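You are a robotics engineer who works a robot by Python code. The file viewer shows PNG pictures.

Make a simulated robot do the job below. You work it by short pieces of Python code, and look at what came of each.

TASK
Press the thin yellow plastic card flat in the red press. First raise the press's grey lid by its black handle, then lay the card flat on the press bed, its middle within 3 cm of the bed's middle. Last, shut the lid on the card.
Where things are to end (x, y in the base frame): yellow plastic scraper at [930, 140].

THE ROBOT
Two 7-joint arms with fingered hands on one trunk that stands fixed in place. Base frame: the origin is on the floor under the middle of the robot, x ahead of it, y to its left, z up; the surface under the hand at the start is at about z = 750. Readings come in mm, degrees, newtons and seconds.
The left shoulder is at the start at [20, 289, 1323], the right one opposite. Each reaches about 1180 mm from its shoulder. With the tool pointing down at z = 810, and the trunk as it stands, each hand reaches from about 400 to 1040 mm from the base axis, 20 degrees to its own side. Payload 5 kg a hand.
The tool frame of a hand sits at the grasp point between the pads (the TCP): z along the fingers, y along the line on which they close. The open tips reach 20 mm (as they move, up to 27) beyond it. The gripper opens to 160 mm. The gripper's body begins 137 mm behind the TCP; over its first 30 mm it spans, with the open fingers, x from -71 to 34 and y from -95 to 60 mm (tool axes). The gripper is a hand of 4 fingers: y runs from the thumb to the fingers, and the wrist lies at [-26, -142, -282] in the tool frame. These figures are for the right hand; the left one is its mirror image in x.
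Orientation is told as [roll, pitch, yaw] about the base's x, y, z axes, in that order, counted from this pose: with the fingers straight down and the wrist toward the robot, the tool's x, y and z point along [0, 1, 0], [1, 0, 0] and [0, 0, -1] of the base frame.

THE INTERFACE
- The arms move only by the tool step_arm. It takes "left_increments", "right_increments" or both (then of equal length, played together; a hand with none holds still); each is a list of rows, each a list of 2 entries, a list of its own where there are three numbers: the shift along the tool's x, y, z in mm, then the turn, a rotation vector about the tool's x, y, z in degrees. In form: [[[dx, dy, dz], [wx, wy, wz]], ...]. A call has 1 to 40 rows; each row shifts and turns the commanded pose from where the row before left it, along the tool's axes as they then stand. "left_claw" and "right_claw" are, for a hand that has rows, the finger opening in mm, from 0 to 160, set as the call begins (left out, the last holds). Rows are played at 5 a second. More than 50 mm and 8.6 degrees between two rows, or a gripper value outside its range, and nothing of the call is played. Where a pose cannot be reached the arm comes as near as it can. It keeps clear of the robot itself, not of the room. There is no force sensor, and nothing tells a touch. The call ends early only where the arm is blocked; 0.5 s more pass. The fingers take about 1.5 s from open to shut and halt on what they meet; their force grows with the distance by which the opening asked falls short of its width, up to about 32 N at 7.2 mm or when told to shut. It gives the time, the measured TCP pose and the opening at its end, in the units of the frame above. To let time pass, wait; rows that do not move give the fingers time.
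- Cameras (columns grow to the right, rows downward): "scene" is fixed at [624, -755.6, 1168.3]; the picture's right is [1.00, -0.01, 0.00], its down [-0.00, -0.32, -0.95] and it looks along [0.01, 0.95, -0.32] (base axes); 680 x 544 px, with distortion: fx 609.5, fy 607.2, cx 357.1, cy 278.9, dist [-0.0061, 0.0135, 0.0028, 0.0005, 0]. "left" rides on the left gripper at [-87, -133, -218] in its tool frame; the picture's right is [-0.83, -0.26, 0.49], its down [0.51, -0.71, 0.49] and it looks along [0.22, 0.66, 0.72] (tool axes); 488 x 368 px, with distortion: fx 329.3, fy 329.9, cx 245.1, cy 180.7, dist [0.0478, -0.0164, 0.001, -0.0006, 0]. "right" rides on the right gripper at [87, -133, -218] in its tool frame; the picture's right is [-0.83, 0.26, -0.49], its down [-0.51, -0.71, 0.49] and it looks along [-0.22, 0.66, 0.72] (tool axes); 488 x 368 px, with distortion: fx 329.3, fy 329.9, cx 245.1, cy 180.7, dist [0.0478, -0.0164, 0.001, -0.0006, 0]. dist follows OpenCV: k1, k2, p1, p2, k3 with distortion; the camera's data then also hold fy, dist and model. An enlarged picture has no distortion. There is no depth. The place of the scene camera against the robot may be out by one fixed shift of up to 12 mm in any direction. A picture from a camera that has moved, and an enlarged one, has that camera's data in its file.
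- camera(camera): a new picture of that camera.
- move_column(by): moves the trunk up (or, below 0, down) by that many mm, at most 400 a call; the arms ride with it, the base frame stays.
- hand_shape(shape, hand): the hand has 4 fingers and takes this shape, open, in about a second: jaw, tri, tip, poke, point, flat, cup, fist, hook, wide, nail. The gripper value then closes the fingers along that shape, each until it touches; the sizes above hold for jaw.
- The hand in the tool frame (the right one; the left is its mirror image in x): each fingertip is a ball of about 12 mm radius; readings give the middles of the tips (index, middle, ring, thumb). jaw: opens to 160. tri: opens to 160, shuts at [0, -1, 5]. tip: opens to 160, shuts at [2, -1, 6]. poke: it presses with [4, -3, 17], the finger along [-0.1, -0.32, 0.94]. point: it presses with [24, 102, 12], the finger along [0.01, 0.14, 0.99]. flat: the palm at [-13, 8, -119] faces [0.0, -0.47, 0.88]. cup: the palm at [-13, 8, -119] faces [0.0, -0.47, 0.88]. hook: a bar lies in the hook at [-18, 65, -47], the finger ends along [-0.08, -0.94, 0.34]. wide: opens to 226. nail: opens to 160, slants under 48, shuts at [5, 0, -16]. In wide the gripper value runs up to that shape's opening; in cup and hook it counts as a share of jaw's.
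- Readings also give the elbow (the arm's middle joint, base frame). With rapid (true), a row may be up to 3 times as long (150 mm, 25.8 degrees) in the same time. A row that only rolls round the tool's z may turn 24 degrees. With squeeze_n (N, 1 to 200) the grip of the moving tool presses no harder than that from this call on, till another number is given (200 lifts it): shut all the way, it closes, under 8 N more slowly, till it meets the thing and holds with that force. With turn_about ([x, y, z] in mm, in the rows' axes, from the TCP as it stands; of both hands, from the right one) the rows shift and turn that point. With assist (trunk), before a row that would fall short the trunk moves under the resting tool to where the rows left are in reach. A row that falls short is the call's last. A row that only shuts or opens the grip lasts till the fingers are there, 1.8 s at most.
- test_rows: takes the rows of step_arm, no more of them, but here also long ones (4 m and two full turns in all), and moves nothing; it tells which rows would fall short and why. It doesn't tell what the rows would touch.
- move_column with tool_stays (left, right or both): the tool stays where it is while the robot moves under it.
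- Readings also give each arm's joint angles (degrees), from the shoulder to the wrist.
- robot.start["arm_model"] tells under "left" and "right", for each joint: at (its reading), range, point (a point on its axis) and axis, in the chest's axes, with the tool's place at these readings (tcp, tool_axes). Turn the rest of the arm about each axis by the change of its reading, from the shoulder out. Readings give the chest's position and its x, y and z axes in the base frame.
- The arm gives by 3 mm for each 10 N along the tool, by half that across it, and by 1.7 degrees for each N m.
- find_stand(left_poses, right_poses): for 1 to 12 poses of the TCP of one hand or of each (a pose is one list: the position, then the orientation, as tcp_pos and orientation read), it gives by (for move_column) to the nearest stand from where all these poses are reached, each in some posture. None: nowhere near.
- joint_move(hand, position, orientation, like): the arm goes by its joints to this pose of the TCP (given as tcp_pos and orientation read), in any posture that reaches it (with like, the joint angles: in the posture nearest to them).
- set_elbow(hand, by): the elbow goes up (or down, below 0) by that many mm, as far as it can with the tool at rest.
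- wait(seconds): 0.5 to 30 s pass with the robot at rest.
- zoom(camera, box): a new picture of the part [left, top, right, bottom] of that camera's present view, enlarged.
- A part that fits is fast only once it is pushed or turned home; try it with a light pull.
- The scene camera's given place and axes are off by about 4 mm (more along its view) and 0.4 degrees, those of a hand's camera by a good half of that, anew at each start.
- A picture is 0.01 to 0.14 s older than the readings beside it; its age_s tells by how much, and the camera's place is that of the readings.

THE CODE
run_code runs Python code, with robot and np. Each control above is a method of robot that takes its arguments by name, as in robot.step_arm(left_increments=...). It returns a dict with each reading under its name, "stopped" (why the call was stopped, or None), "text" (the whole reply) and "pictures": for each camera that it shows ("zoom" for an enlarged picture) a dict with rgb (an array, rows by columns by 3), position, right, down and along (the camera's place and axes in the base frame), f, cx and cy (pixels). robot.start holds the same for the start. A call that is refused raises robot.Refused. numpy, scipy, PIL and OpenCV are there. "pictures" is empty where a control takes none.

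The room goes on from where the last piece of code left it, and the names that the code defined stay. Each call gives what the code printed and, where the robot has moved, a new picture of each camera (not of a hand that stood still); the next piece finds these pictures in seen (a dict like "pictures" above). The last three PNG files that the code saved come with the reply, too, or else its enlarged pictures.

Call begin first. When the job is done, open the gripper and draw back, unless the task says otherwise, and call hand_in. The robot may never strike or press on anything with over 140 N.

Request:
begin()

```text
The code runs in /workdir/runs/start0.
time: 0.0
left_tcp_pos: [671.4, 356.1, 1067.5]
left_orientation: [-0.2, 0.1, -0.1]
left_opening: 159.8
left_shape: jaw
left_fingertips: [[-10.6, 91.1, 5.3], [19.3, 92.5, 5.6], [47.7, 92.8, -0.4], [-0.9, -93.3, 2.6]]
left_joint angles: [149.9, 11.0, -5.3, 116.9, -8.5, 4.8, -3.7]
left_elbow: [268.0, 375.3, 1683.5]
right_tcp_pos: [654.6, -208.0, 1143.4]
right_orientation: [-0.1, 0.1, 0.1]
right_opening: 159.6
right_shape: jaw
right_fingertips: [[10.6, 91.4, 5.4], [-18.8, 91.9, 6.1], [-48.5, 93.1, -0.6], [0.0, -93.5, 2.9]]
right_joint angles: [158.8, -6.0, 3.3, 118.9, 7.6, -2.4, -0.7]
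right_elbow: [212.7, -241.2, 1723.2]
trunk travel left (down, up): [-325.0, 365.0]
chest position: [8.4, 0.9, 1322.5]
chest axes: [[1.0, 0.0, -0.0069], [0.0, 1.0, -0.0011], [0.0069, 0.0011, 1.0]]
at 0 s; pictures: scene, right, left
```

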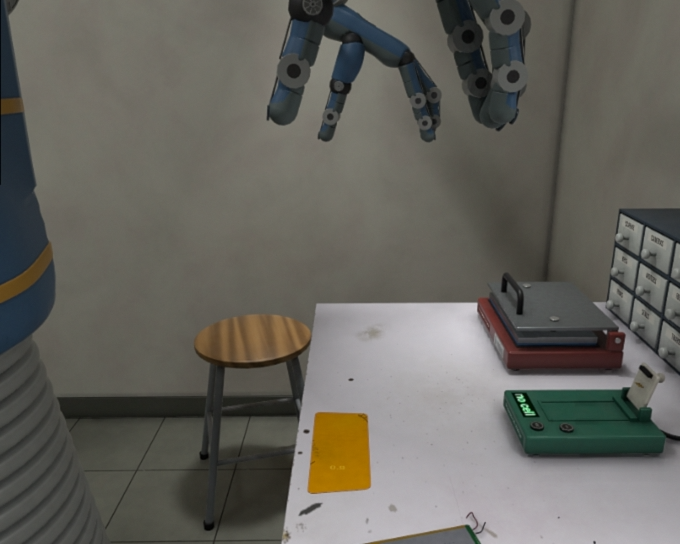

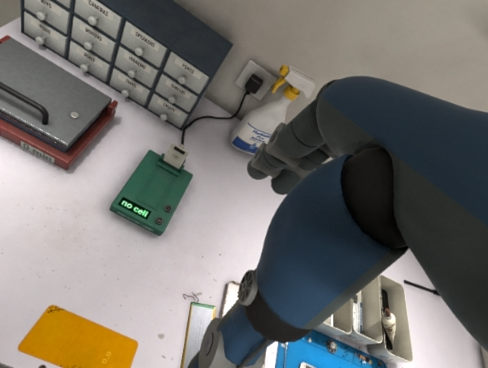

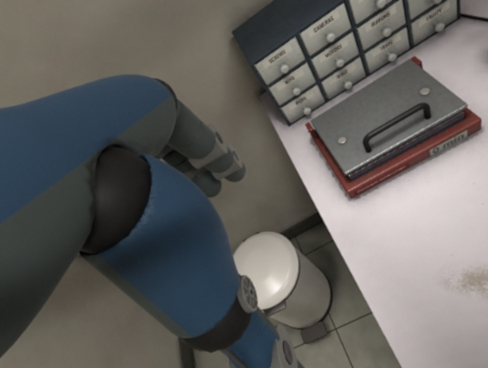

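```python
import json
print({k:(v if k not in('pictures','text') else '') for k,v in robot.start.items()})
for k,p in robot.start['pictures'].items():
    print(k,{a:b for a,b in p.items() if a!='rgb'})
from PIL import Image
z1=robot.zoom(camera='scene',box=[460,250,660,410])
z2=robot.zoom(camera='scene',box=[260,380,460,540])
z3=robot.zoom(camera='left',box=[290,40,488,210])
for z in (z1,z2,z3): print({a:b for a,b in z['pictures']['zoom'].items() if a!='rgb'}, z['pictures']['zoom']['rgb'].shape)
```

```text
{'stopped': None, 'text': '', 'time': 0.0, 'left_tcp_pos': [671.4, 356.1, 1067.5], 'left_orientation': [-0.2, 0.1, -0.1], 'left_opening': 159.8, 'left_shape': 'jaw', 'left_fingertips': [[-10.6, 91.1, 5.3], [19.3, 92.5, 5.6], [47.7, 92.8, -0.4], [-0.9, -93.3, 2.6]], 'left_joint angles': [149.9, 11.0, -5.3, 116.9, -8.5, 4.8, -3.7], 'left_elbow': [268.0, 375.3, 1683.5], 'right_tcp_pos': [654.6, -208.0, 1143.4], 'right_orientation': [-0.1, 0.1, 0.1], 'right_opening': 159.6, 'right_shape': 'jaw', 'right_fingertips': [[10.6, 91.4, 5.4], [-18.8, 91.9, 6.1], [-48.5, 93.1, -0.6], [0.0, -93.5, 2.9]], 'right_joint angles': [158.8, -6.0, 3.3, 118.9, 7.6, -2.4, -0.7], 'right_elbow': [212.7, -241.2, 1723.2], 'trunk travel left (down, up)': [-325.0, 365.0], 'chest position': [8.4, 0.9, 1322.5], 'chest axes': [[1.0, 0.0, -0.0069], [0.0, 1.0, -0.0011], [0.0069, 0.0011, 1.0]], 'pictures': '', 'arm_model': {'left': {'at': [149.92, 10.96, -5.28, 116.92, -8.46, 4.81, -3.7], 'range': [[-66.0, 170.0], [-23.0, 147.0], [-147.0, 147.0], [2.0, 144.0], [-164.0, 164.0], [-115.0, 115.0], [-172.0, 172.0]], 'point': [[10.8, 206.8, 1.2], [10.8, 287.6, 1.3], [76.0, 313.0, 115.8], [257.9, 375.3, 365.3], [358.1, 382.0, 272.8], [510.7, 380.7, 37.2], [544.4, 380.8, -6.3]], 'axis': [[0.0, -1.0, -0.0011],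 [-0.8688, -0.0006, 0.4952], [-0.4861, -0.1892, -0.8532], [-0.1738, 0.9777, -0.1178], [-0.5436, 0.0045, 0.8393], [0.051, -0.998, 0.0384], [-0.6119, -0.0009, 0.7909]], 'slides': [False, False, False, False, False, False, False], 'tcp': [656.7, 354.7, -243.0], 'tool_axes': [[0.0, 1.0, 0.0011], [0.9999, 0.0, 0.0127], [0.0127, 0.0011, -0.9999]]}, 'right': {'at': [158.8, -6.02, 3.33, 118.91, 7.57, -2.38, -0.7], 'range': [[-66.0, 170.0], [-23.0, 147.0], [-147.0, 147.0], [2.0, 144.0], [-164.0, 164.0], [-115.0, 115.0], [-172.0, 172.0]], 'point': [[10.8, -209.7, 0.8], [10.8, -290.6, 0.7], [58.2, -276.6, 125.4], [201.0, -242.1, 404.0], [312.4, -237.9, 325.1], [493.3, -237.7, 110.5], [527.0, -237.6, 67.0]], 'axis': [[0.0, -1.0, -0.0011], [0.9348, 0.0004, -0.3552], [0.3532, 0.1038, 0.9298], [-0.0915, 0.9929, -0.0761], [0.6443, 0.0008, -0.7648], [-0.0093, -0.9999, -0.0088], [0.612, 0.0013, -0.7909]], 'slides': [False, False, False, False, False, False, False], 'tcp': [639.3, -210.9, -169.6], 'tool_axes': [[-0.0004, 1.0, 0.0013], [0.9999, 0.0004, 0.0128], [0.0128, 0.0013, -0.9999]]}}}
scene {'position': array([ 624. , -755.6, 1168.3]), 'right': array([ 1.    , -0.0093,  0.    ]), 'down': array([-0.003 , -0.321 , -0.9471]), 'along': array([ 0.0088,  0.947 , -0.321 ]), 'f': 609.5, 'cx': 357.1, 'cy': 278.9, 'fy': 607.2, 'dist': array([-0.0061,  0.0135,  0.0028,  0.0005,  0.    ]), 'model': 'radial', 'age_s': 0.1}
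right {'position': array([ 523.3, -121.3, 1360.1]), 'right': array([ 0.2601, -0.8343,  0.486 ]), 'down': array([-0.7106, -0.5062, -0.4888]), 'along': array([ 0.6538, -0.2182, -0.7246]), 'f': 329.3, 'cx': 245.1, 'cy': 180.7, 'fy': 329.9, 'dist': array([ 0.0478, -0.0164,  0.001 , -0.0006,  0.    ]), 'model': 'radial', 'age_s': 0.092}
left {'position': array([ 538.3,  270.6, 1287.1]), 'right': array([-0.2602, -0.8347, -0.4854]), 'down': array([-0.7106,  0.5059, -0.4891]), 'along': array([ 0.6538,  0.2177, -0.7247]), 'f': 329.3, 'cx': 245.1, 'cy': 180.7, 'fy': 329.9, 'dist': array([ 0.0478, -0.0164,  0.001 , -0.0006,  0.    ]), 'model': 'radial', 'age_s': 0.111}
{'position': array([ 624. , -755.6, 1168.3]), 'right': array([ 1.    , -0.0093,  0.    ]), 'down': array([-0.003 , -0.321 , -0.9471]), 'along': array([ 0.0088,  0.947 , -0.321 ]), 'f': 2067.0, 'cx': -348.0, 'cy': 99.8, 'age_s': 0.1} (545, 680, 3)
{'position': array([ 624. , -755.6, 1168.3]), 'right': array([ 1.    , -0.0093,  0.    ]), 'down': array([-0.003 , -0.321 , -0.9471]), 'along': array([ 0.0088,  0.947 , -0.321 ]), 'f': 2073.7, 'cx': 330.1, 'cy': -344.3, 'age_s': 0.1} (545, 680, 3)
{'position': array([ 538.3,  270.6, 1287.1]), 'right': array([-0.2602, -0.8347, -0.4854]), 'down': array([-0.7106,  0.5059, -0.4891]), 'along': array([ 0.6538,  0.2177, -0.7247]), 'f': 727.1, 'cx': -46.4, 'cy': 307.8, 'age_s': 0.111} (372, 488, 3)
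at 0 s; pictures: 002_zoom.png, 003_zoom.png, 004_zoom.png
```

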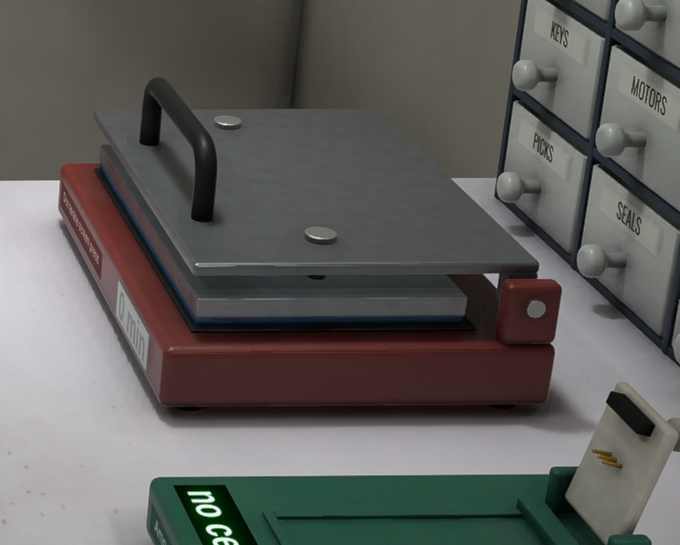

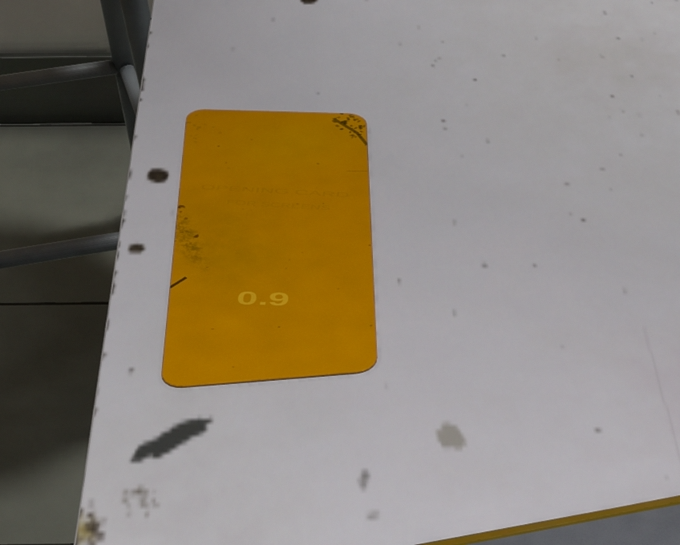

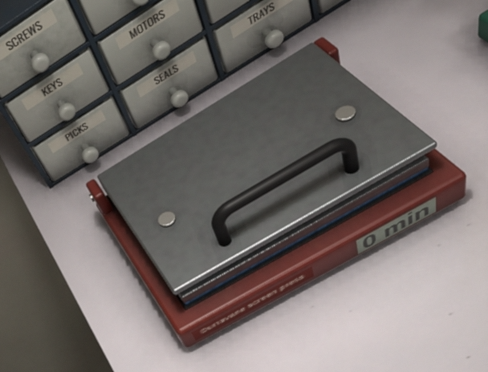

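```python
import cv2
from scipy.spatial.transform import Rotation as Rot
np.set_printoptions(precision=1,suppress=True)
def ray(p,u,v):
    if 'dist' in p:
        K=np.array([[p['f'],0,p['cx']],[0,p.get('fy',p['f']),p['cy']],[0,0,1]])
        x,y=cv2.undistortPoints(np.array([[[u,v]]],float),K,np.array(p['dist']))[0,0]
    else:
        x,y=(u-p['cx'])/p['f'],(v-p['cy'])/p['f']
    d=x*np.array(p['right'])+y*np.array(p['down'])+np.array(p['along'])
    return np.array(p['position'],float),d/np.linalg.norm(d)
def onz(p,u,v,z):
    o,d=ray(p,u,v); return o+d*(z-o[2])/d[2]
def tri(*obs):
    A=np.zeros((3,3));b=np.zeros(3);R=[]
    for p,u,v in obs:
        o,d=ray(p,u,v);M=np.eye(3)-np.outer(d,d);A+=M;b+=M@o;R.append((o,M))
    X=np.linalg.solve(A,b)
    return X,np.array([np.linalg.norm(M@(X-o)) for o,M in R])
def proj(p,X):
    q=np.array(X,float)-p['position']
    c=np.array([q@p['right'],q@p['down'],q@p['along']])
    if 'dist' in p:
        K=np.array([[p['f'],0,p['cx']],[0,p.get('fy',p['f']),p['cy']],[0,0,1]])
        return cv2.projectPoints(c[None],np.zeros(3),np.zeros(3),K,np.array(p['dist']))[0].ravel()
    return np.array([p['f']*c[0]/c[2]+p['cx'],p['f']*c[1]/c[2]+p['cy']])
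Z1,Z2,Z3=[z['pictures']['zoom'] for z in (z1,z2,z3)]
S0=robot.start['pictures']
print('screw near',tri((Z1,320,234),(Z3,345,113)))
print('screw far',tri((Z1,228,121),(Z3,167,218)))
print('handle foot near',tri((Z1,203,218),(Z3,351,170)))
print('handle foot far',tri((Z1,150,143),(Z3,224,242)))
print('lid front near',tri((Z1,195,264),(Z3,437,144)))
print('lid front far',tri((Z1,96,113),(Z3,176,292)))
print('lid back near',tri((Z1,538,265),(Z3,316,46)))
print('base front near top',tri((Z1,165,348),(Z3,466,175)))
print('base front far top',tri((Z1,61,166),(Z3,186,333)))
for u,v in [(187,110),(367,114),(378,372),(161,388)]:
    print('card',onz(Z2,u,v,750))
for u,v in [(152,0),(78,544)]:
    print('edge',onz(Z2,u,v,750))
z4=robot.zoom(camera='right',box=[0,260,160,368]);Z4=z4['pictures']['zoom']
z5=robot.zoom(camera='right',box=[0,20,200,190]);Z5=z5['pictures']['zoom']
```

```text
screw near (array([920.5,  71.7, 824.8]), array([1.1, 1.1]))
screw far (array([920.8, 219.1, 825. ]), array([1.2, 1.2]))
handle foot near (array([875.7,  96.8, 821.9]), array([1.9, 1.9]))
handle foot far (array([875.9, 195.6, 821.8]), array([1.5, 1.5]))
lid front near (array([859. ,  46. , 821.6]), array([2., 2.]))
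lid front far (array([859.5, 244.2, 820.5]), array([1.9, 1.9]))
lid back near (array([1003.3,   44.7,  820.1]), array([3., 3.]))
base front near top (array([846.3,  34.1, 788.6]), array([1.6, 1.6]))
base front far top (array([844.9, 253. , 788. ]), array([2.3, 2.3]))
card [575.8 -61.2 750. ]
card [644.5 -64.7 750. ]
card [ 643.9 -216.1  750. ]
card [ 576.9 -223.1  750. ]
edge [556.1  26.8 750. ]
edge [ 558.3 -289.   750. ]
at 0 s; pictures: 005_zoom.png, 006_zoom.png
```

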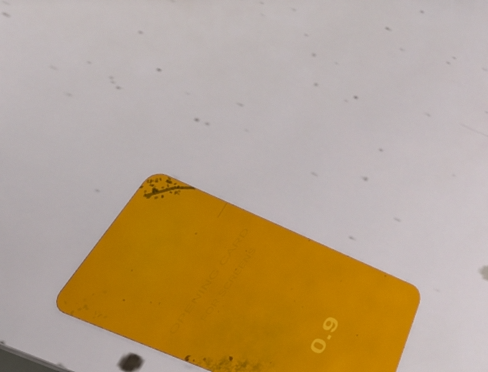

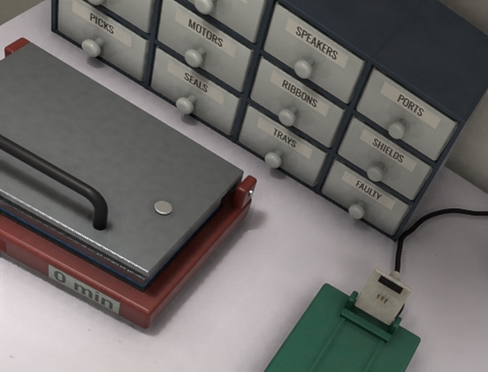

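```python
print('screw near',tri((Z1,320,234),(Z3,345,113),(Z5,163,207)))
print('lid front near',tri((Z1,195,264),(Z3,437,144),(Z5,147,276)))
print('hinge pin',tri((Z1,536,309),(Z5,252,194)))
print('knob picks',tri((Z1,510,186),(Z3,90,156),(Z5,91,48)))
print('knob seals',tri((Z1,591,260),(Z3,179,100),(Z5,184,105)))
print('knob motors',tri((Z1,610,139),(Z3,161,50),(Z5,193,58)))
print('knob keys',tri((Z1,526,74),(Z3,66,112)))
print('card corner',tri((Z2,365,116),(Z4,153,175)), tri((Z2,189,112),(Z4,57,306)), tri((Z2,375,369),(Z4,419,290)))
print('spot',tri((Z2,157,176),(Z4,130,362)))
def ony(p,u,v,y):
    o,d=ray(p,u,v); return o+d*(y-o[1])/d[1]
print('bar near',ony(Z1,205,150,98),ony(Z1,197,135,110),'far',ony(Z1,156,86,190))
print('cab top front far', tri((S0['scene'],620,209),(S0['left'],253,62)))
print('cab bot front far', tri((S0['scene'],606,309),(S0['left'],289,125)))
z=robot.zoom(camera='scene',box=[240,0,560,170])
z=robot.zoom(camera='scene',box=[570,290,650,380]);Z6=z['pictures']['zoom']
z=robot.zoom(camera='scene',box=[470,260,560,350]);Z7=z['pictures']['zoom']
```

```text
screw near (array([922.4,  69.4, 825.4]), array([2. , 3.6, 4.8]))
lid front near (array([860.4,  43. , 821.7]), array([2.2, 4. , 4.1]))
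hinge pin (array([999.6,  25.1, 812.2]), array([2.1, 2.1]))
knob picks (array([1077.8,  236.4,  781.7]), array([2.2, 4.8, 5.5]))
knob seals (array([1077.4,  140.1,  782. ]), array([1.9, 4.6, 5.4]))
knob motors (array([1077.3,  139.3,  843.4]), array([2. , 3.4, 4.6]))
knob keys (array([1076.3,  238.8,  842.5]), array([1.5, 1.5]))
card corner (array([644.1, -82.3, 760. ]), array([0.9, 0.9])) (array([579.8, -79.5, 760.6]), array([2., 2.])) (array([ 644.5, -226. ,  759.3]), array([1.9, 1.9]))
spot (array([ 570.8, -119.6,  759. ]), array([2.1, 2.1]))
bar near [875.8  98.  854.8] [875.1 110.  857.6] far [876.3 190.  854. ]
cab top front far (array([1089.8,  280.7,  944.5]), array([0.4, 0.4]))
cab bot front far (array([1092.9,  286.6,  755.8]), array([0.6, 0.6]))
at 0 s; pictures: 007_zoom.png, 008_zoom.png, 009_zoom.png
```

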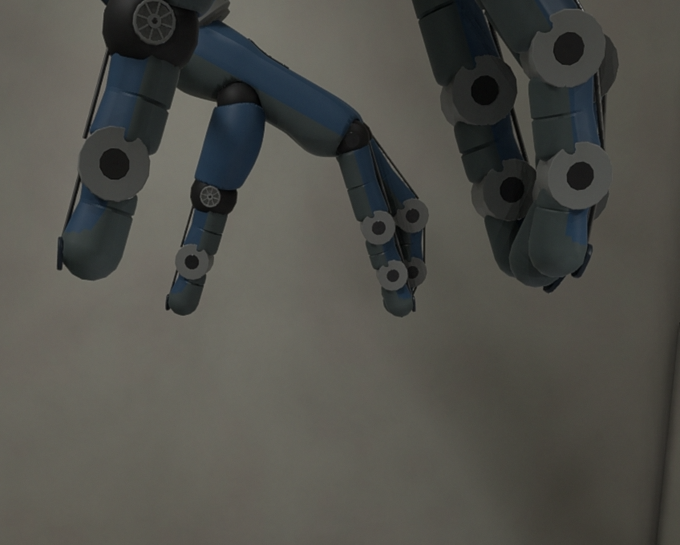

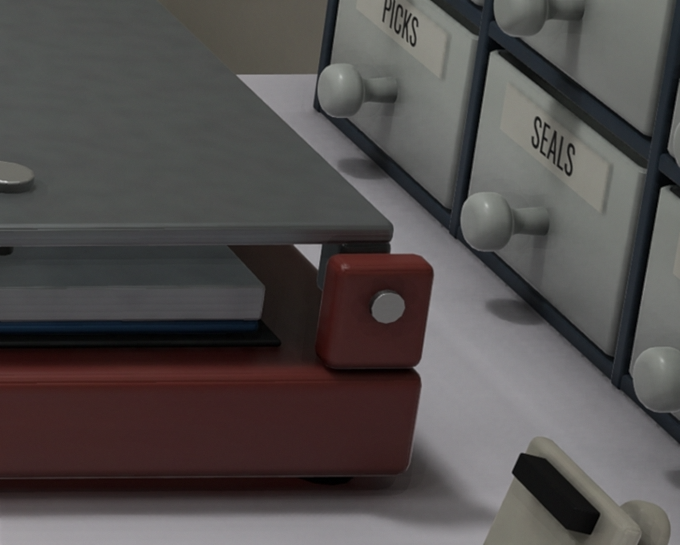

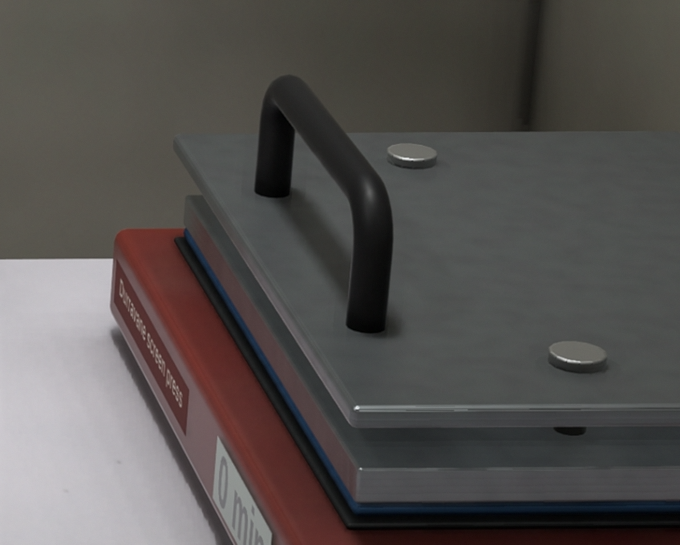

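```python
R0=np.array([[0,1,0],[1,0,0],[0,0,-1.]]).T
def Rof(o): return Rot.from_euler('xyz',o,degrees=True).as_matrix()@R0
def oof(R): return Rot.from_matrix(R@R0.T).as_euler('xyz',degrees=True)
last=dict(robot.start)
cmd={h:(np.array(last[h+'_tcp_pos'],float),Rof(last[h+'_orientation'])) for h in('left','right')}
def upd(r):
    for k,v in r.items():
        if k not in('pictures',): last[k]=v
    return r
def meas(h): return np.array(last[h+'_tcp_pos'],float),Rof(last[h+'_orientation'])
def sync(h): cmd[h]=meas(h)
def tips(h):
    p,R=meas(h); return p+np.array(last[h+'_fingertips'])@R.T
def mkrows(start,poses,step=30,ang=6):
    p,R=start; rows=[]
    for P,Q in poses:
        P=np.array(P,float); Q=Rof(Q) if np.ndim(Q)==1 else Q
        rv=Rot.from_matrix(R.T@Q).as_rotvec()
        n=max(1,int(np.ceil(np.linalg.norm(P-p)/step-1e-6)),int(np.ceil(np.degrees(np.linalg.norm(rv))/ang-1e-6)))
        d=(P-p)/n
        for i in range(n):
            rows.append([list(map(float,R.T@d)),list(map(float,np.degrees(rv/n)))])
            R=R@Rot.from_rotvec(rv/n).as_matrix()
        p=P;R=Q
    return rows,(p,R)
def show(h):
    print(h,'t',last['time'],'pos',last[h+'_tcp_pos'],'ori',last[h+'_orientation'],'open',last[h+'_opening'],'| cmd',cmd[h][0],oof(cmd[h][1]),'| stopped',last.get('stopped'))
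    print('   joints',last[h+'_joint angles'],'elbow',last[h+'_elbow'])
def go(h,poses,claw=None,step=30,ang=6,**kw):
    rows,end=mkrows(cmd[h],poses,step,ang)
    for i in range(0,len(rows),40):
        a={h+'_increments':rows[i:i+40]}
        if claw is not None: a[h+'_claw']=claw
        r=upd(robot.step_arm(**a,**kw))
        if r['stopped']:
            print('STOPPED',r['text']); sync(h); return r
    cmd[h]=end; show(h); return r
def test(h,poses,step=150,ang=20):
    rows,end=mkrows(cmd[h],poses,step,ang)
    r=robot.test_rows(**{h+'_increments':rows}); print(r['text']); return r
def Zm(cam,box):
    return robot.zoom(camera=cam,box=[int(round(b)) for b in box])['pictures']['zoom']
r=upd(robot.hand_shape(shape='poke',hand='left')); print(r['text'])
test('left',[([740,145,950],[0,-50,0])])
r=go('left',[([740,145,950],[0,-50,0])]); print(r['text'])
```

```text
time: 1.6
left_tcp_pos: [671.8, 356.5, 1069.3]
left_orientation: [-0.1, 0.2, -0.2]
left_opening: 0.0
left_shape: poke
left_fingertips: [[-3.2, 12.6, 7.5], [16.5, -5.3, -64.9], [45.2, -10.7, -79.5], [-18.4, -2.3, -57.8]]
left_joint angles: [149.9, 10.9, -5.3, 116.8, -8.5, 4.5, -3.7]
left_elbow: [270.5, 375.9, 1684.9]
right_tcp_pos: [654.7, -207.9, 1143.2]
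right_orientation: [-0.1, 0.1, 0.1]
right_opening: 159.6
right_shape: jaw
right_fingertips: [[10.6, 91.4, 5.4], [-18.8, 91.9, 6.1], [-48.5, 93.1, -0.6], [0.0, -93.5, 2.9]]
right_joint angles: [158.7, -6.1, 3.3, 118.8, 7.6, -2.5, -0.7]
right_elbow: [212.7, -241.2, 1723.2]
trunk travel left (down, up): [-325.0, 365.0]
chest position: [8.2, 0.8, 1322.5]
chest axes: [[1.0, 0.0, -0.0067], [0.0, 1.0, -0.001], [0.0067, 0.001, 1.0]]
every row is in reach
left fingertips at the last pose, as now bent (base frame): [[753.0, 141.0, 956.0], [686.0, 161.0, 990.0], [672.0, 190.0, 995.0], [694.0, 127.0, 988.0]]
left t 4.2 pos [739.6, 145.0, 951.0] ori [0.4, -50.2, 0.0] open 0.0 | cmd [740. 145. 950.] [  0. -50.   0.] | stopped None
   joints [109.7, -10.2, 9.3, 115.9, 13.2, 95.1, -4.0] elbow [444.0, 203.1, 1438.1]
time: 4.2
left_tcp_pos: [739.6, 145.0, 951.0]
left_orientation: [0.4, -50.2, 0.0]
left_opening: 0.0
left_shape: poke
left_fingertips: [[-5.0, 1.8, 4.4], [16.0, -5.3, -73.3], [45.5, -10.8, -86.4], [-9.5, -5.9, -64.2]]
left_joint angles: [109.7, -10.2, 9.3, 115.9, 13.2, 95.1, -4.0]
left_elbow: [444.0, 203.1, 1438.1]
right_tcp_pos: [655.0, -210.1, 1144.1]
right_orientation: [0.0, 0.1, 0.1]
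right_opening: 159.6
right_shape: jaw
right_fingertips: [[10.6, 91.4, 5.4], [-18.8, 91.9, 6.1], [-48.5, 93.1, -0.6], [0.0, -93.5, 2.9]]
right_joint angles: [159.0, -6.1, 3.3, 119.0, 7.6, -2.4, -0.7]
right_elbow: [212.2, -240.0, 1725.4]
left joints allow a turn about the tool's z of: [180.0, -310.0]
trunk travel left (down, up): [-325.0, 365.0]
chest position: [9.0, 0.1, 1322.5]
chest axes: [[1.0, 0.0, -0.0071], [0.0, 1.0, 0.0003], [0.0071, -0.0003, 1.0]]
at 4 s; pictures: scene, left
```

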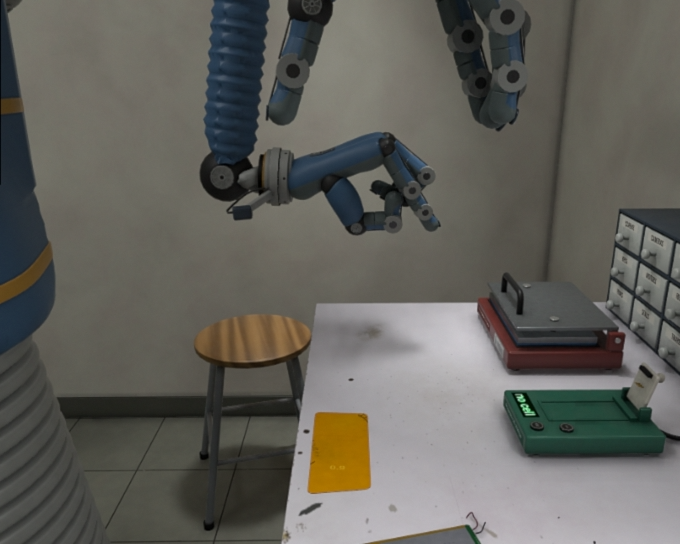

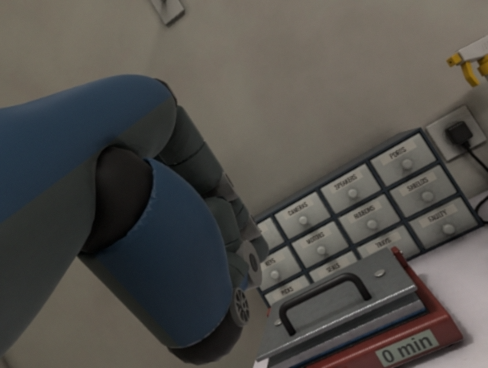

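```python
print(tips('left'))
A=Zm('scene',[310,120,470,250])
print([proj(A,t) for t in tips('left')])
B=Zm('left',[245,235,475,368])
```

```text
[[744.2 140.  949.5]
 [679.8 160.5 993.9]
 [666.1 189.9 998.2]
 [686.6 135.1 987.5]]
[array([511.4, 443.3]), array([332.5, 311.5]), array([291.5, 285.3]), array([355.3, 342.8])]
at 4 s; pictures: 014_zoom.png, 015_zoom.png
```

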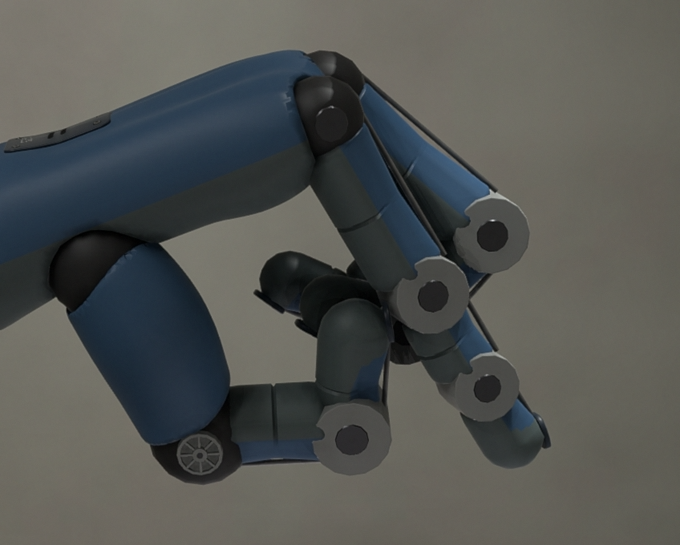

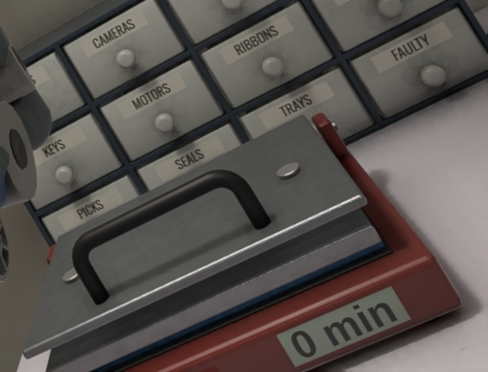

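```python
r=upd(robot.hand_shape(shape='point',hand='left')); r=upd(robot.wait(seconds=1.5)); print(last['left_fingertips'],last['left_opening'])
print(tips('left'))
C=Zm('scene',[310,90,510,250])
print([proj(C,t) for t in tips('left')])
print('screw near',tri((Z3,345,113),(Z5,163,207),(B,288,171)),tri((Z1,320,234),(B,288,171)))
print('lid front near',tri((Z3,437,144),(Z5,147,276),(B,366,197)),tri((Z1,195,264),(B,366,197)))
print('foot near',tri((Z3,351,169),(Z5,100,224),(B,262,222)))
print('foot far',tri((Z3,224,241),(B,100,298)))
print('pin',tri((Z5,252,194),(B,335,128)),tri((Z6,388,306),(B,335,128)))
```

```text
[[-24.1, 99.7, -0.3], [17.4, -11.1, -90.0], [45.0, -15.2, -98.2], [-28.7, 48.3, -42.2]] 0.0
[[ 803.1  120.1 1028.5]
 [ 662.9  160.7 1001.6]
 [ 653.8  188.2 1003.9]
 [ 738.   115.1 1016. ]]
[array([563.1, 292.2]), array([228.7, 338.4]), array([206.5, 322.6]), array([410.4, 323.8])]
screw near (array([929.6,  68.3, 816.5]), array([3. , 3.8, 1.1])) (array([919.1,  68. , 823.5]), array([3.5, 3.5]))
lid front near (array([866. ,  41. , 812.3]), array([2.5, 3. , 1.5])) (array([857.6,  41.1, 820.5]), array([4.4, 4.4]))
foot near (array([883.8,  93.3, 815.2]), array([3.9, 4.1, 1. ]))
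foot far (array([879.4, 193.7, 816.5]), array([0.9, 0.9]))
pin (array([1015.9,   28.2,  795.6]), array([1.6, 1.6])) (array([998.9,  28.8, 805.3]), array([4.2, 4.2]))
at 7 s; pictures: scene, 018_zoom.png
```

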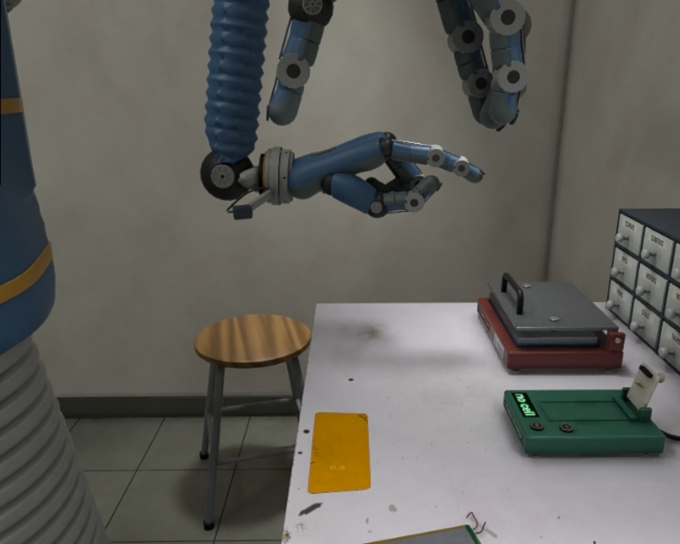

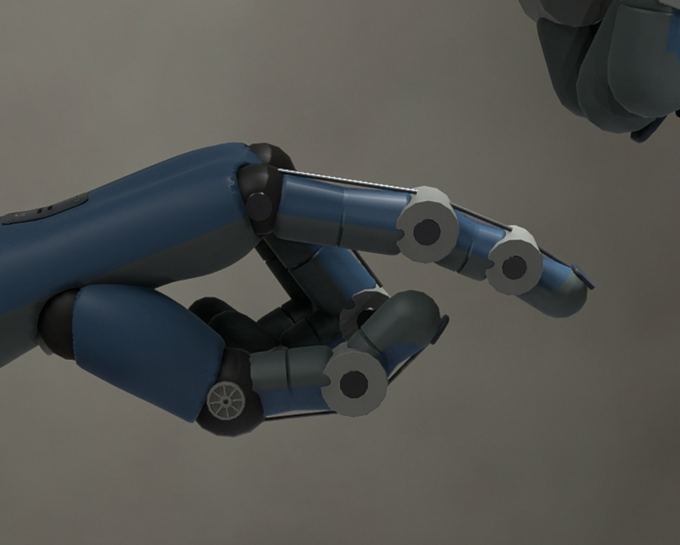

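```python
TIPL=np.array([-24.1,99.7,-0.3])
def ballpose(b,beta,yaw=0):
    R=Rof([0,-beta,yaw]); return (np.array(b,float)-R@TIPL,R)
H=np.array([1000.,805.]); BAR0=np.array([876.,854.]); YH=145.
def lidpt(p0,phi):
    c,s=np.cos(np.radians(phi)),np.sin(np.radians(phi)); d=np.array(p0)-H
    return H+np.array([c*d[0]+s*d[1],-s*d[0]+c*d[1]])
def lidpose(phi,a,s,gap=16):
    ar=np.radians(a); n=np.array([np.sin(ar),np.cos(ar)]); d=np.array([np.cos(ar),-np.sin(ar)])
    b=lidpt(BAR0-gap*n+s*d,phi)
    return ballpose([b[0],YH,b[1]],82-(a+phi))
path=[ballpose([835,YH,858],48)]+[lidpose(ph,np.interp(ph,[0,40,70,100],[34,12,0,-8]),6) for ph in range(0,101,10)]
test('left',path)
r=go('left',[ballpose([800,YH,900],48),ballpose([835,YH,858],48)],step=20)
print(tips('left'))
D=Zm('scene',[450,255,560,345]);print([proj(D,t) for t in tips('left')])
E=Zm('left',[180,100,380,250]);print([proj(E,t) for t in tips('left')])
```

```text
every row is in reach
left fingertips at the last pose, as now bent (base frame): [[1053.0, 146.0, 916.0], [959.0, 187.0, 1024.0], [957.0, 215.0, 1033.0], [1010.0, 141.0, 966.0]]
left t 10.4 pos [768.2, 168.9, 788.3] ori [0.7, -48.2, -0.4] open 0.0 | cmd [768.5 169.1 783.7] [  0. -48.   0.] | stopped None
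   joints [89.8, -8.8, 3.3, 94.9, 9.0, 91.2, -2.9] elbow [464.4, 221.1, 1289.2]
[[834.5 144.3 862.6]
 [693.7 185.7 840.2]
 [684.8 213.3 842.8]
 [769.  139.7 852.2]]
[array([228.4, 145.9]), array([-326.9,  176.9]), array([-365.3,  135.5]), array([-23.1, 190.6])]
[array([143.3, 133. ]), array([-72. , 317.5]), array([-183.9,  372.5]), array([129.3, 158.3])]
at 10 s; pictures: scene, left, 022_zoom.png, 023_zoom.png
```

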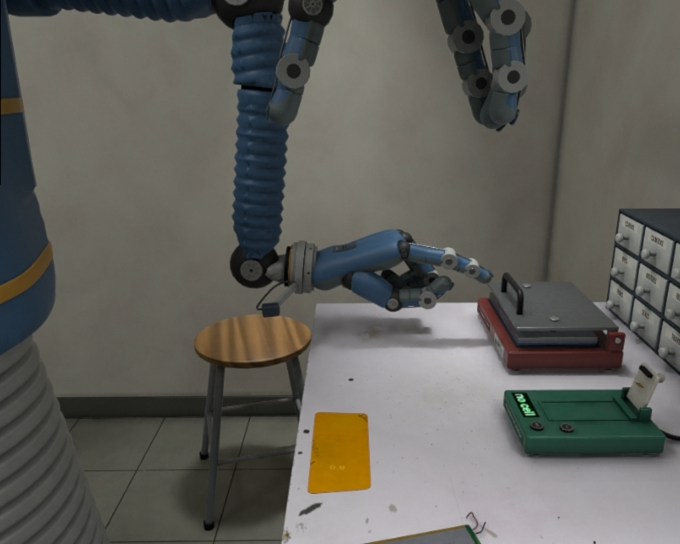

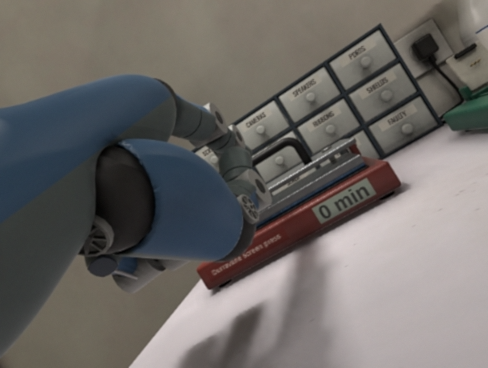

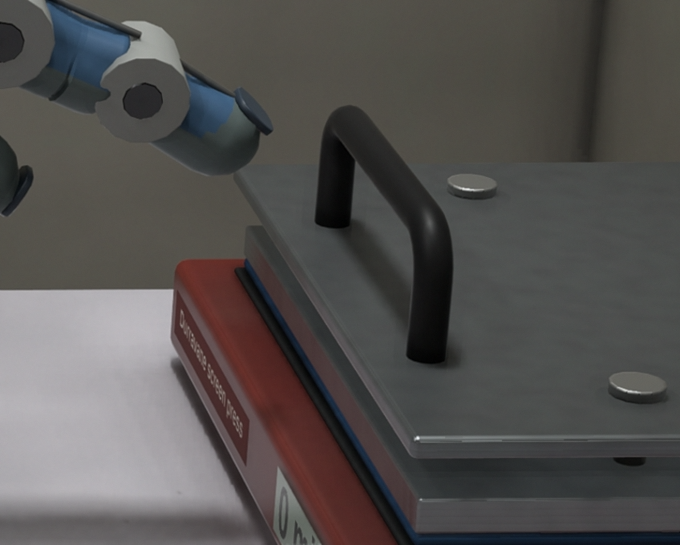

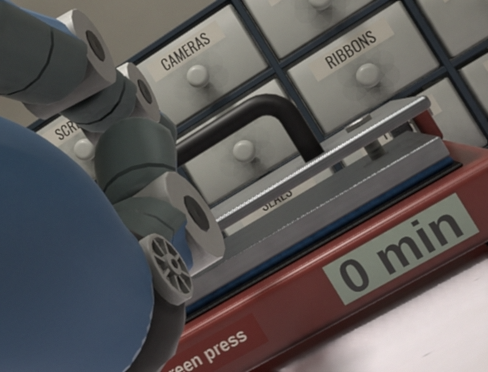

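```python
upd(robot.wait(seconds=1)); show('left'); print(tips('left')[0], last['chest position'])
D=Zm('scene',[450,255,560,345]);print(proj(D,tips('left')[0]))
print('ball',ony(D,222,137,144.3))
for nm,(u,v) in dict(footfar=(333,222),footnear=(427,356)).items():
    print(nm,[ (y,ony(D,u,v,y)) for y in ((190,195,200) if 'far' in nm else (90,95,100))])
print('bar mid',[ony(D,u,v,144.3) for u,v in[(380,158),(385,165),(390,173)]])
print('foot near E',tri((D,427,356),(E,313,154)))
print('lid corner E',tri((D,415,437),(E,428,97)))
```

```text
left t 11.4 pos [768.3, 168.8, 788.3] ori [0.6, -48.3, -0.4] open 0.0 | cmd [768.5 169.1 783.7] [  0. -48.   0.] | stopped None
   joints [89.8, -8.8, 3.3, 94.9, 9.1, 91.2, -2.9] elbow [464.4, 221.1, 1289.2]
[834.4 144.2 862.8] [9.4, 0.2, 1322.5]
[228.3 145.5]
ball [832.7 144.3 865.1]
footfar [(190, array([875.4, 190. , 825. ])), (195, array([876.8, 195. , 823.1])), (200, array([878.1, 200. , 821.3]))]
footnear [(90, array([875. ,  90. , 825.8])), (95, array([876.5,  95. , 823.7])), (100, array([878. , 100. , 821.7]))]
bar mid [array([874.2, 144.3, 859.2]), array([875.6, 144.3, 857.3]), array([877.1, 144.3, 855.1])]
foot near E (array([876.4,  93.9, 821.3]), array([2.7, 2.7]))
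lid corner E (array([860.2,  43.3, 819.3]), array([4.3, 4.3]))
at 11 s; pictures: scene, 026_zoom.png
```

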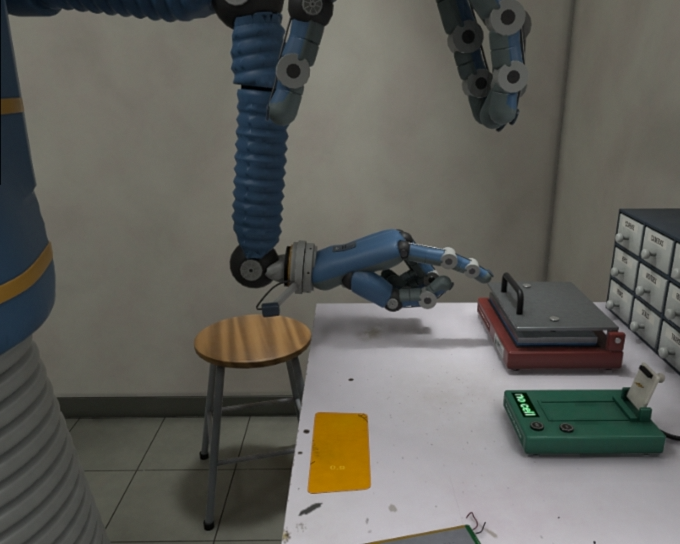

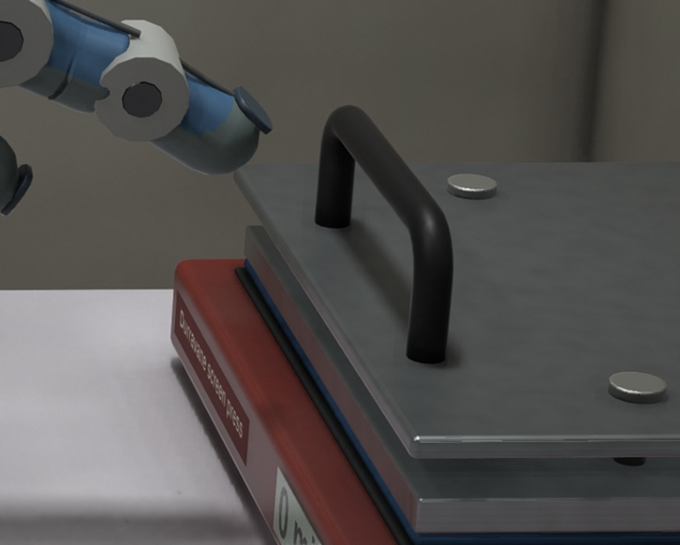

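```python
H=np.array([1002.5,805.3]); BAR0=np.array([877.7,854.7])
sync('left')
r=go('left',[ballpose([845,YH,840],48)],step=8); print(tips('left')[0])
sync('left')
r=go('left',[ballpose([858,YH,836],48)],step=6); print(tips('left')[0])
D=Zm('scene',[450,255,560,345]);print(proj(D,tips('left')[0]))
```

```text
left t 12.7 pos [778.3, 170.5, 764.1] ori [-0.2, -47.7, 0.2] open 0.0 | cmd [778.5 169.1 765.7] [  0. -48.   0.] | stopped None
   joints [87.0, -8.4, 2.8, 90.2, 8.5, 88.8, -2.7] elbow [459.6, 221.2, 1263.9]
[845.2 146.6 838.1]
left t 13.8 pos [791.4, 167.6, 760.5] ori [-0.1, -48.2, 0.2] open 0.0 | cmd [791.5 169.1 761.7] [  0. -48.   0.] | stopped None
   joints [86.3, -8.4, 2.7, 87.6, 8.5, 87.3, -3.0] elbow [459.7, 222.3, 1260.5]
[857.7 143.7 835.1]
[310.3 246.2]
at 14 s; pictures: scene, left, 030_zoom.png
```

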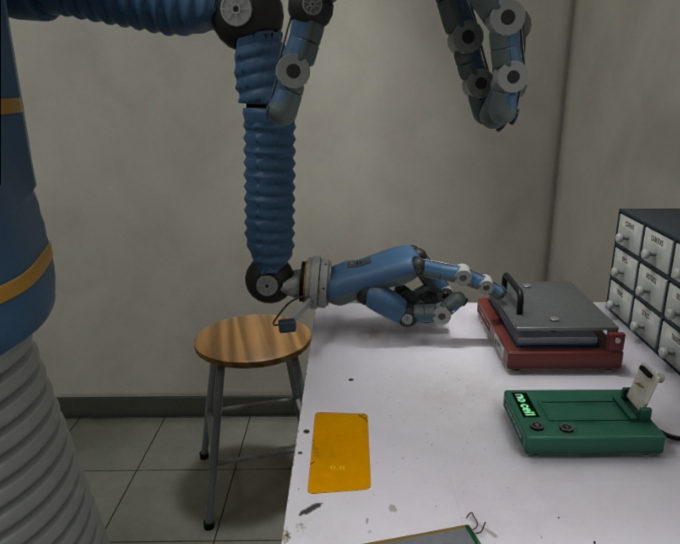

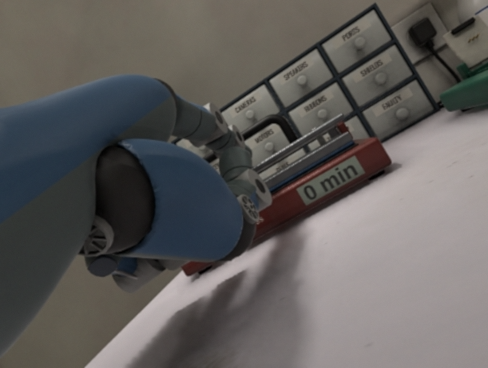

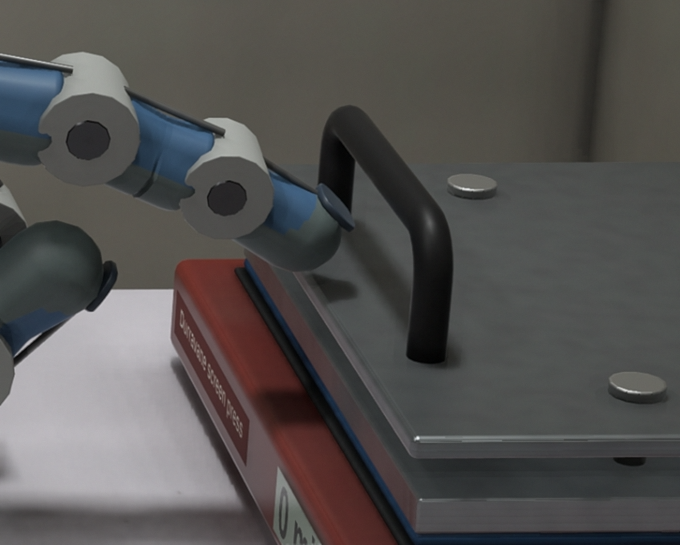

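```python
r=go('left',[ballpose([880,YH+1,835.5],48)],step=5); print(tips('left')[0])
D=Zm('scene',[450,255,560,345]);print(proj(D,tips('left')[0]))
```

```text
left t 15.3 pos [811.9, 170.1, 758.6] ori [0.0, -48.2, 0.0] open 153.4 | cmd [813.5 170.1 761.2] [  0. -48.   0.] | stopped None
   joints [85.9, -8.1, 2.5, 84.5, 8.1, 84.5, -3.2] elbow [460.1, 226.3, 1258.5]
[876.9 145.9 831.3]
[380.3 256.6]
at 15 s; pictures: scene, left, 033_zoom.png
```

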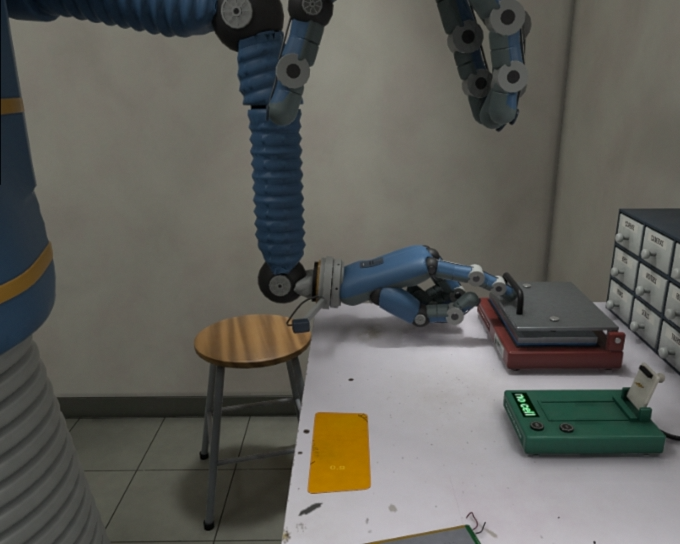

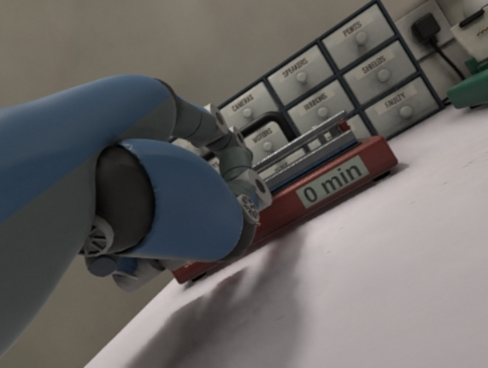

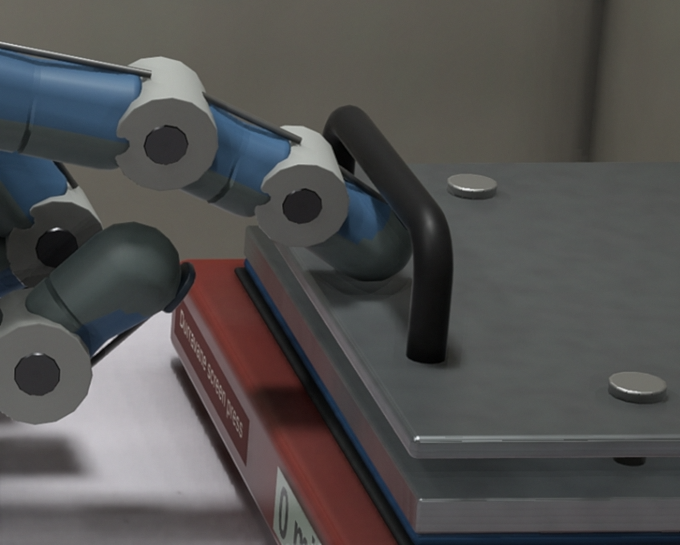

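```python
print(last['left_fingertips'])
def lidpose2(phi,a,b0):
    b=lidpt(b0,phi); return ballpose([b[0],YH+1,b[1]],82-(a+phi))
r=go('left',[lidpose2(ph,34-0.8*ph,[880,835]) for ph in (2,4,6,8,10)],step=6); print(tips('left')[0],last['left_fingertips'][0], lidpt([880,835],10))
D=Zm('scene',[450,220,640,380]);print(proj(D,tips('left')[0]))
```

```text
[[-24.2, 97.5, 0.0], [17.4, -11.1, -90.0], [45.0, -15.2, -98.2], [-28.7, 48.3, -42.2]]
left t 17.0 pos [813.8, 170.8, 777.0] ori [0.4, -45.2, -0.7] open 153.4 | cmd [818.  170.1 783.9] [  0. -46.   0.] | stopped None
   joints [90.3, -8.0, 2.8, 88.5, 8.0, 81.3, -3.4] elbow [461.7, 226.0, 1289.4]
[882.6 146.5 844.8] [-23.5, 96.8, 1.1] [887.  855.8]
[241.3 236.4]
at 17 s; pictures: scene, left, 036_zoom.png
```

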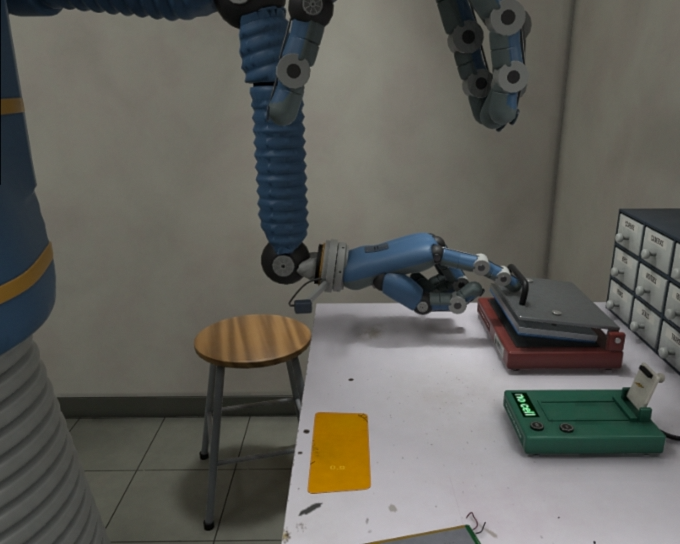

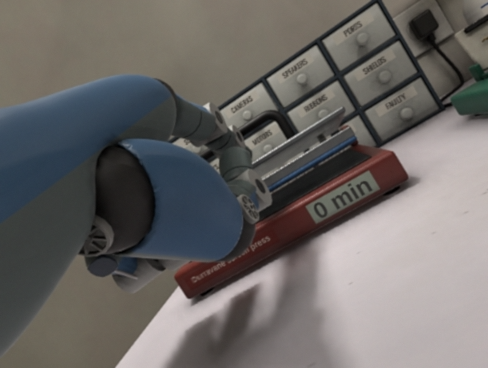

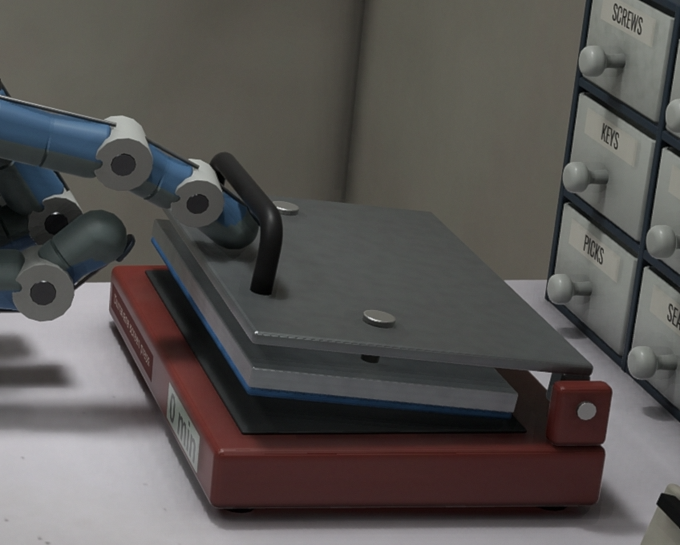

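```python
def lidang(P,u,v):
    q=ony(P,u,v,44.); Hs=np.array([1001.,807.5])
    d=np.array([q[0],q[2]])-Hs; d0=np.array([859.,822.5])-Hs
    return np.degrees(np.arctan2(d[1],-d[0])-np.arctan2(d0[1],-d0[0])),np.linalg.norm(d),np.linalg.norm(d0)
print(lidang(D,255,333))
def aof(ph): return np.interp(ph,[0,10,25,40,70,100],[34,26,14,6,0,-6])
def b0of(ph): return [np.interp(ph,[10,25,40],[880,883,885]),835]
r=go('left',[lidpose2(ph,aof(ph),b0of(ph)) for ph in np.arange(12.5,40.1,2.5)],step=8); print(tips('left')[0],last['left_fingertips'][0], lidpt(b0of(40),40))
D=Zm('scene',[450,200,650,380]);print(proj(D,tips('left')[0]))
```

```text
(np.float64(6.621292936289456), np.float64(141.80704506422757), np.float64(142.79005567615695))
left t 20.3 pos [848.5, 170.3, 841.1] ori [0.2, -35.9, -0.4] open 0.0 | cmd [851.1 170.1 844.7] [  0. -36.   0.] | stopped None
   joints [103.3, -6.9, 4.6, 93.4, 9.0, 64.0, -4.8] elbow [461.3, 231.8, 1393.3]
[931.1 145.3 901.6] [-24.4, 102.5, -0.6] [931.6 903.6]
[341.1 166.8]
at 20 s; pictures: scene, left, 039_zoom.png
```

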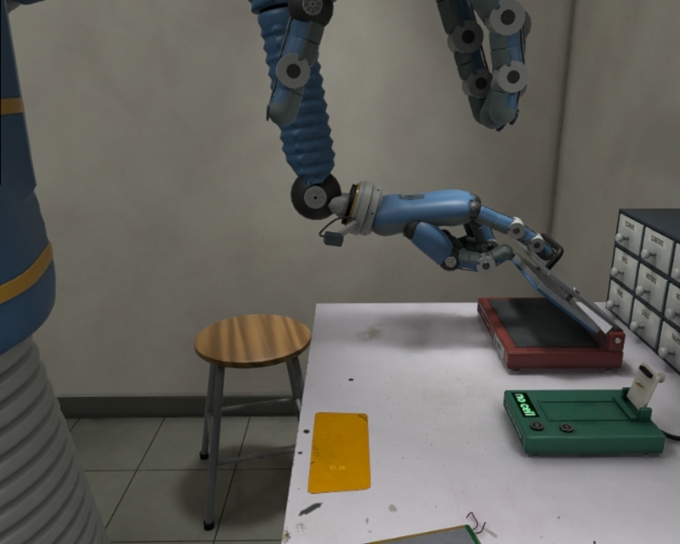

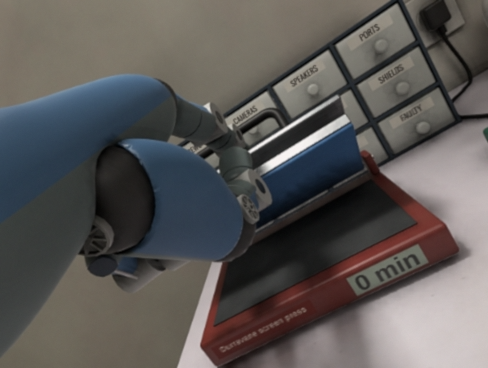

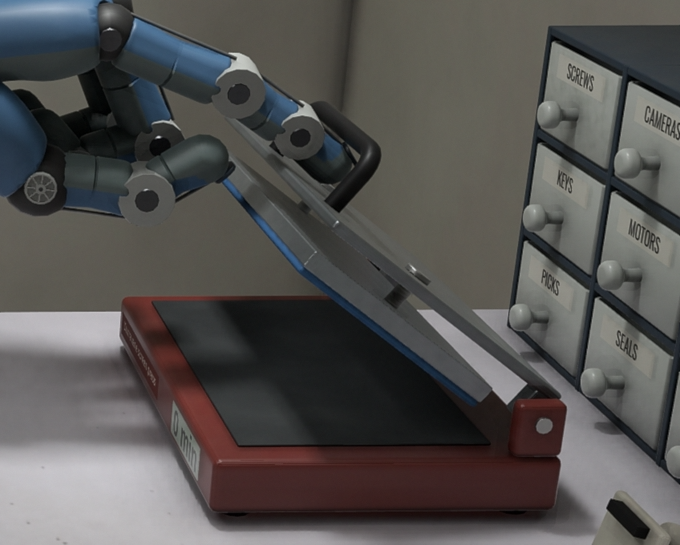

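```python
print(lidang(D,332,222))
F=Zm('scene',[500,215,590,290]);print(proj(F,tips('left')[0]))
for ph in (38,40):
    b=lidpt(BAR0,ph); print(ph,b,[proj(F,[b[0]-1.7,y,b[1]+2.3]) for y in (105,145,185)])
```

```text
(np.float64(36.639325303287706), np.float64(144.10305781067677), np.float64(142.79005567615695))
[378.8 290. ]
38 [934.6 921.1] [array([459.9, 243.5]), array([398.3, 192.1]), array([341.4, 144.6])]
40 [938.7 923.4] [array([481.1, 232.6]), array([418.6, 181.5]), array([360.9, 134.5])]
at 20 s; pictures: 041_zoom.png
```

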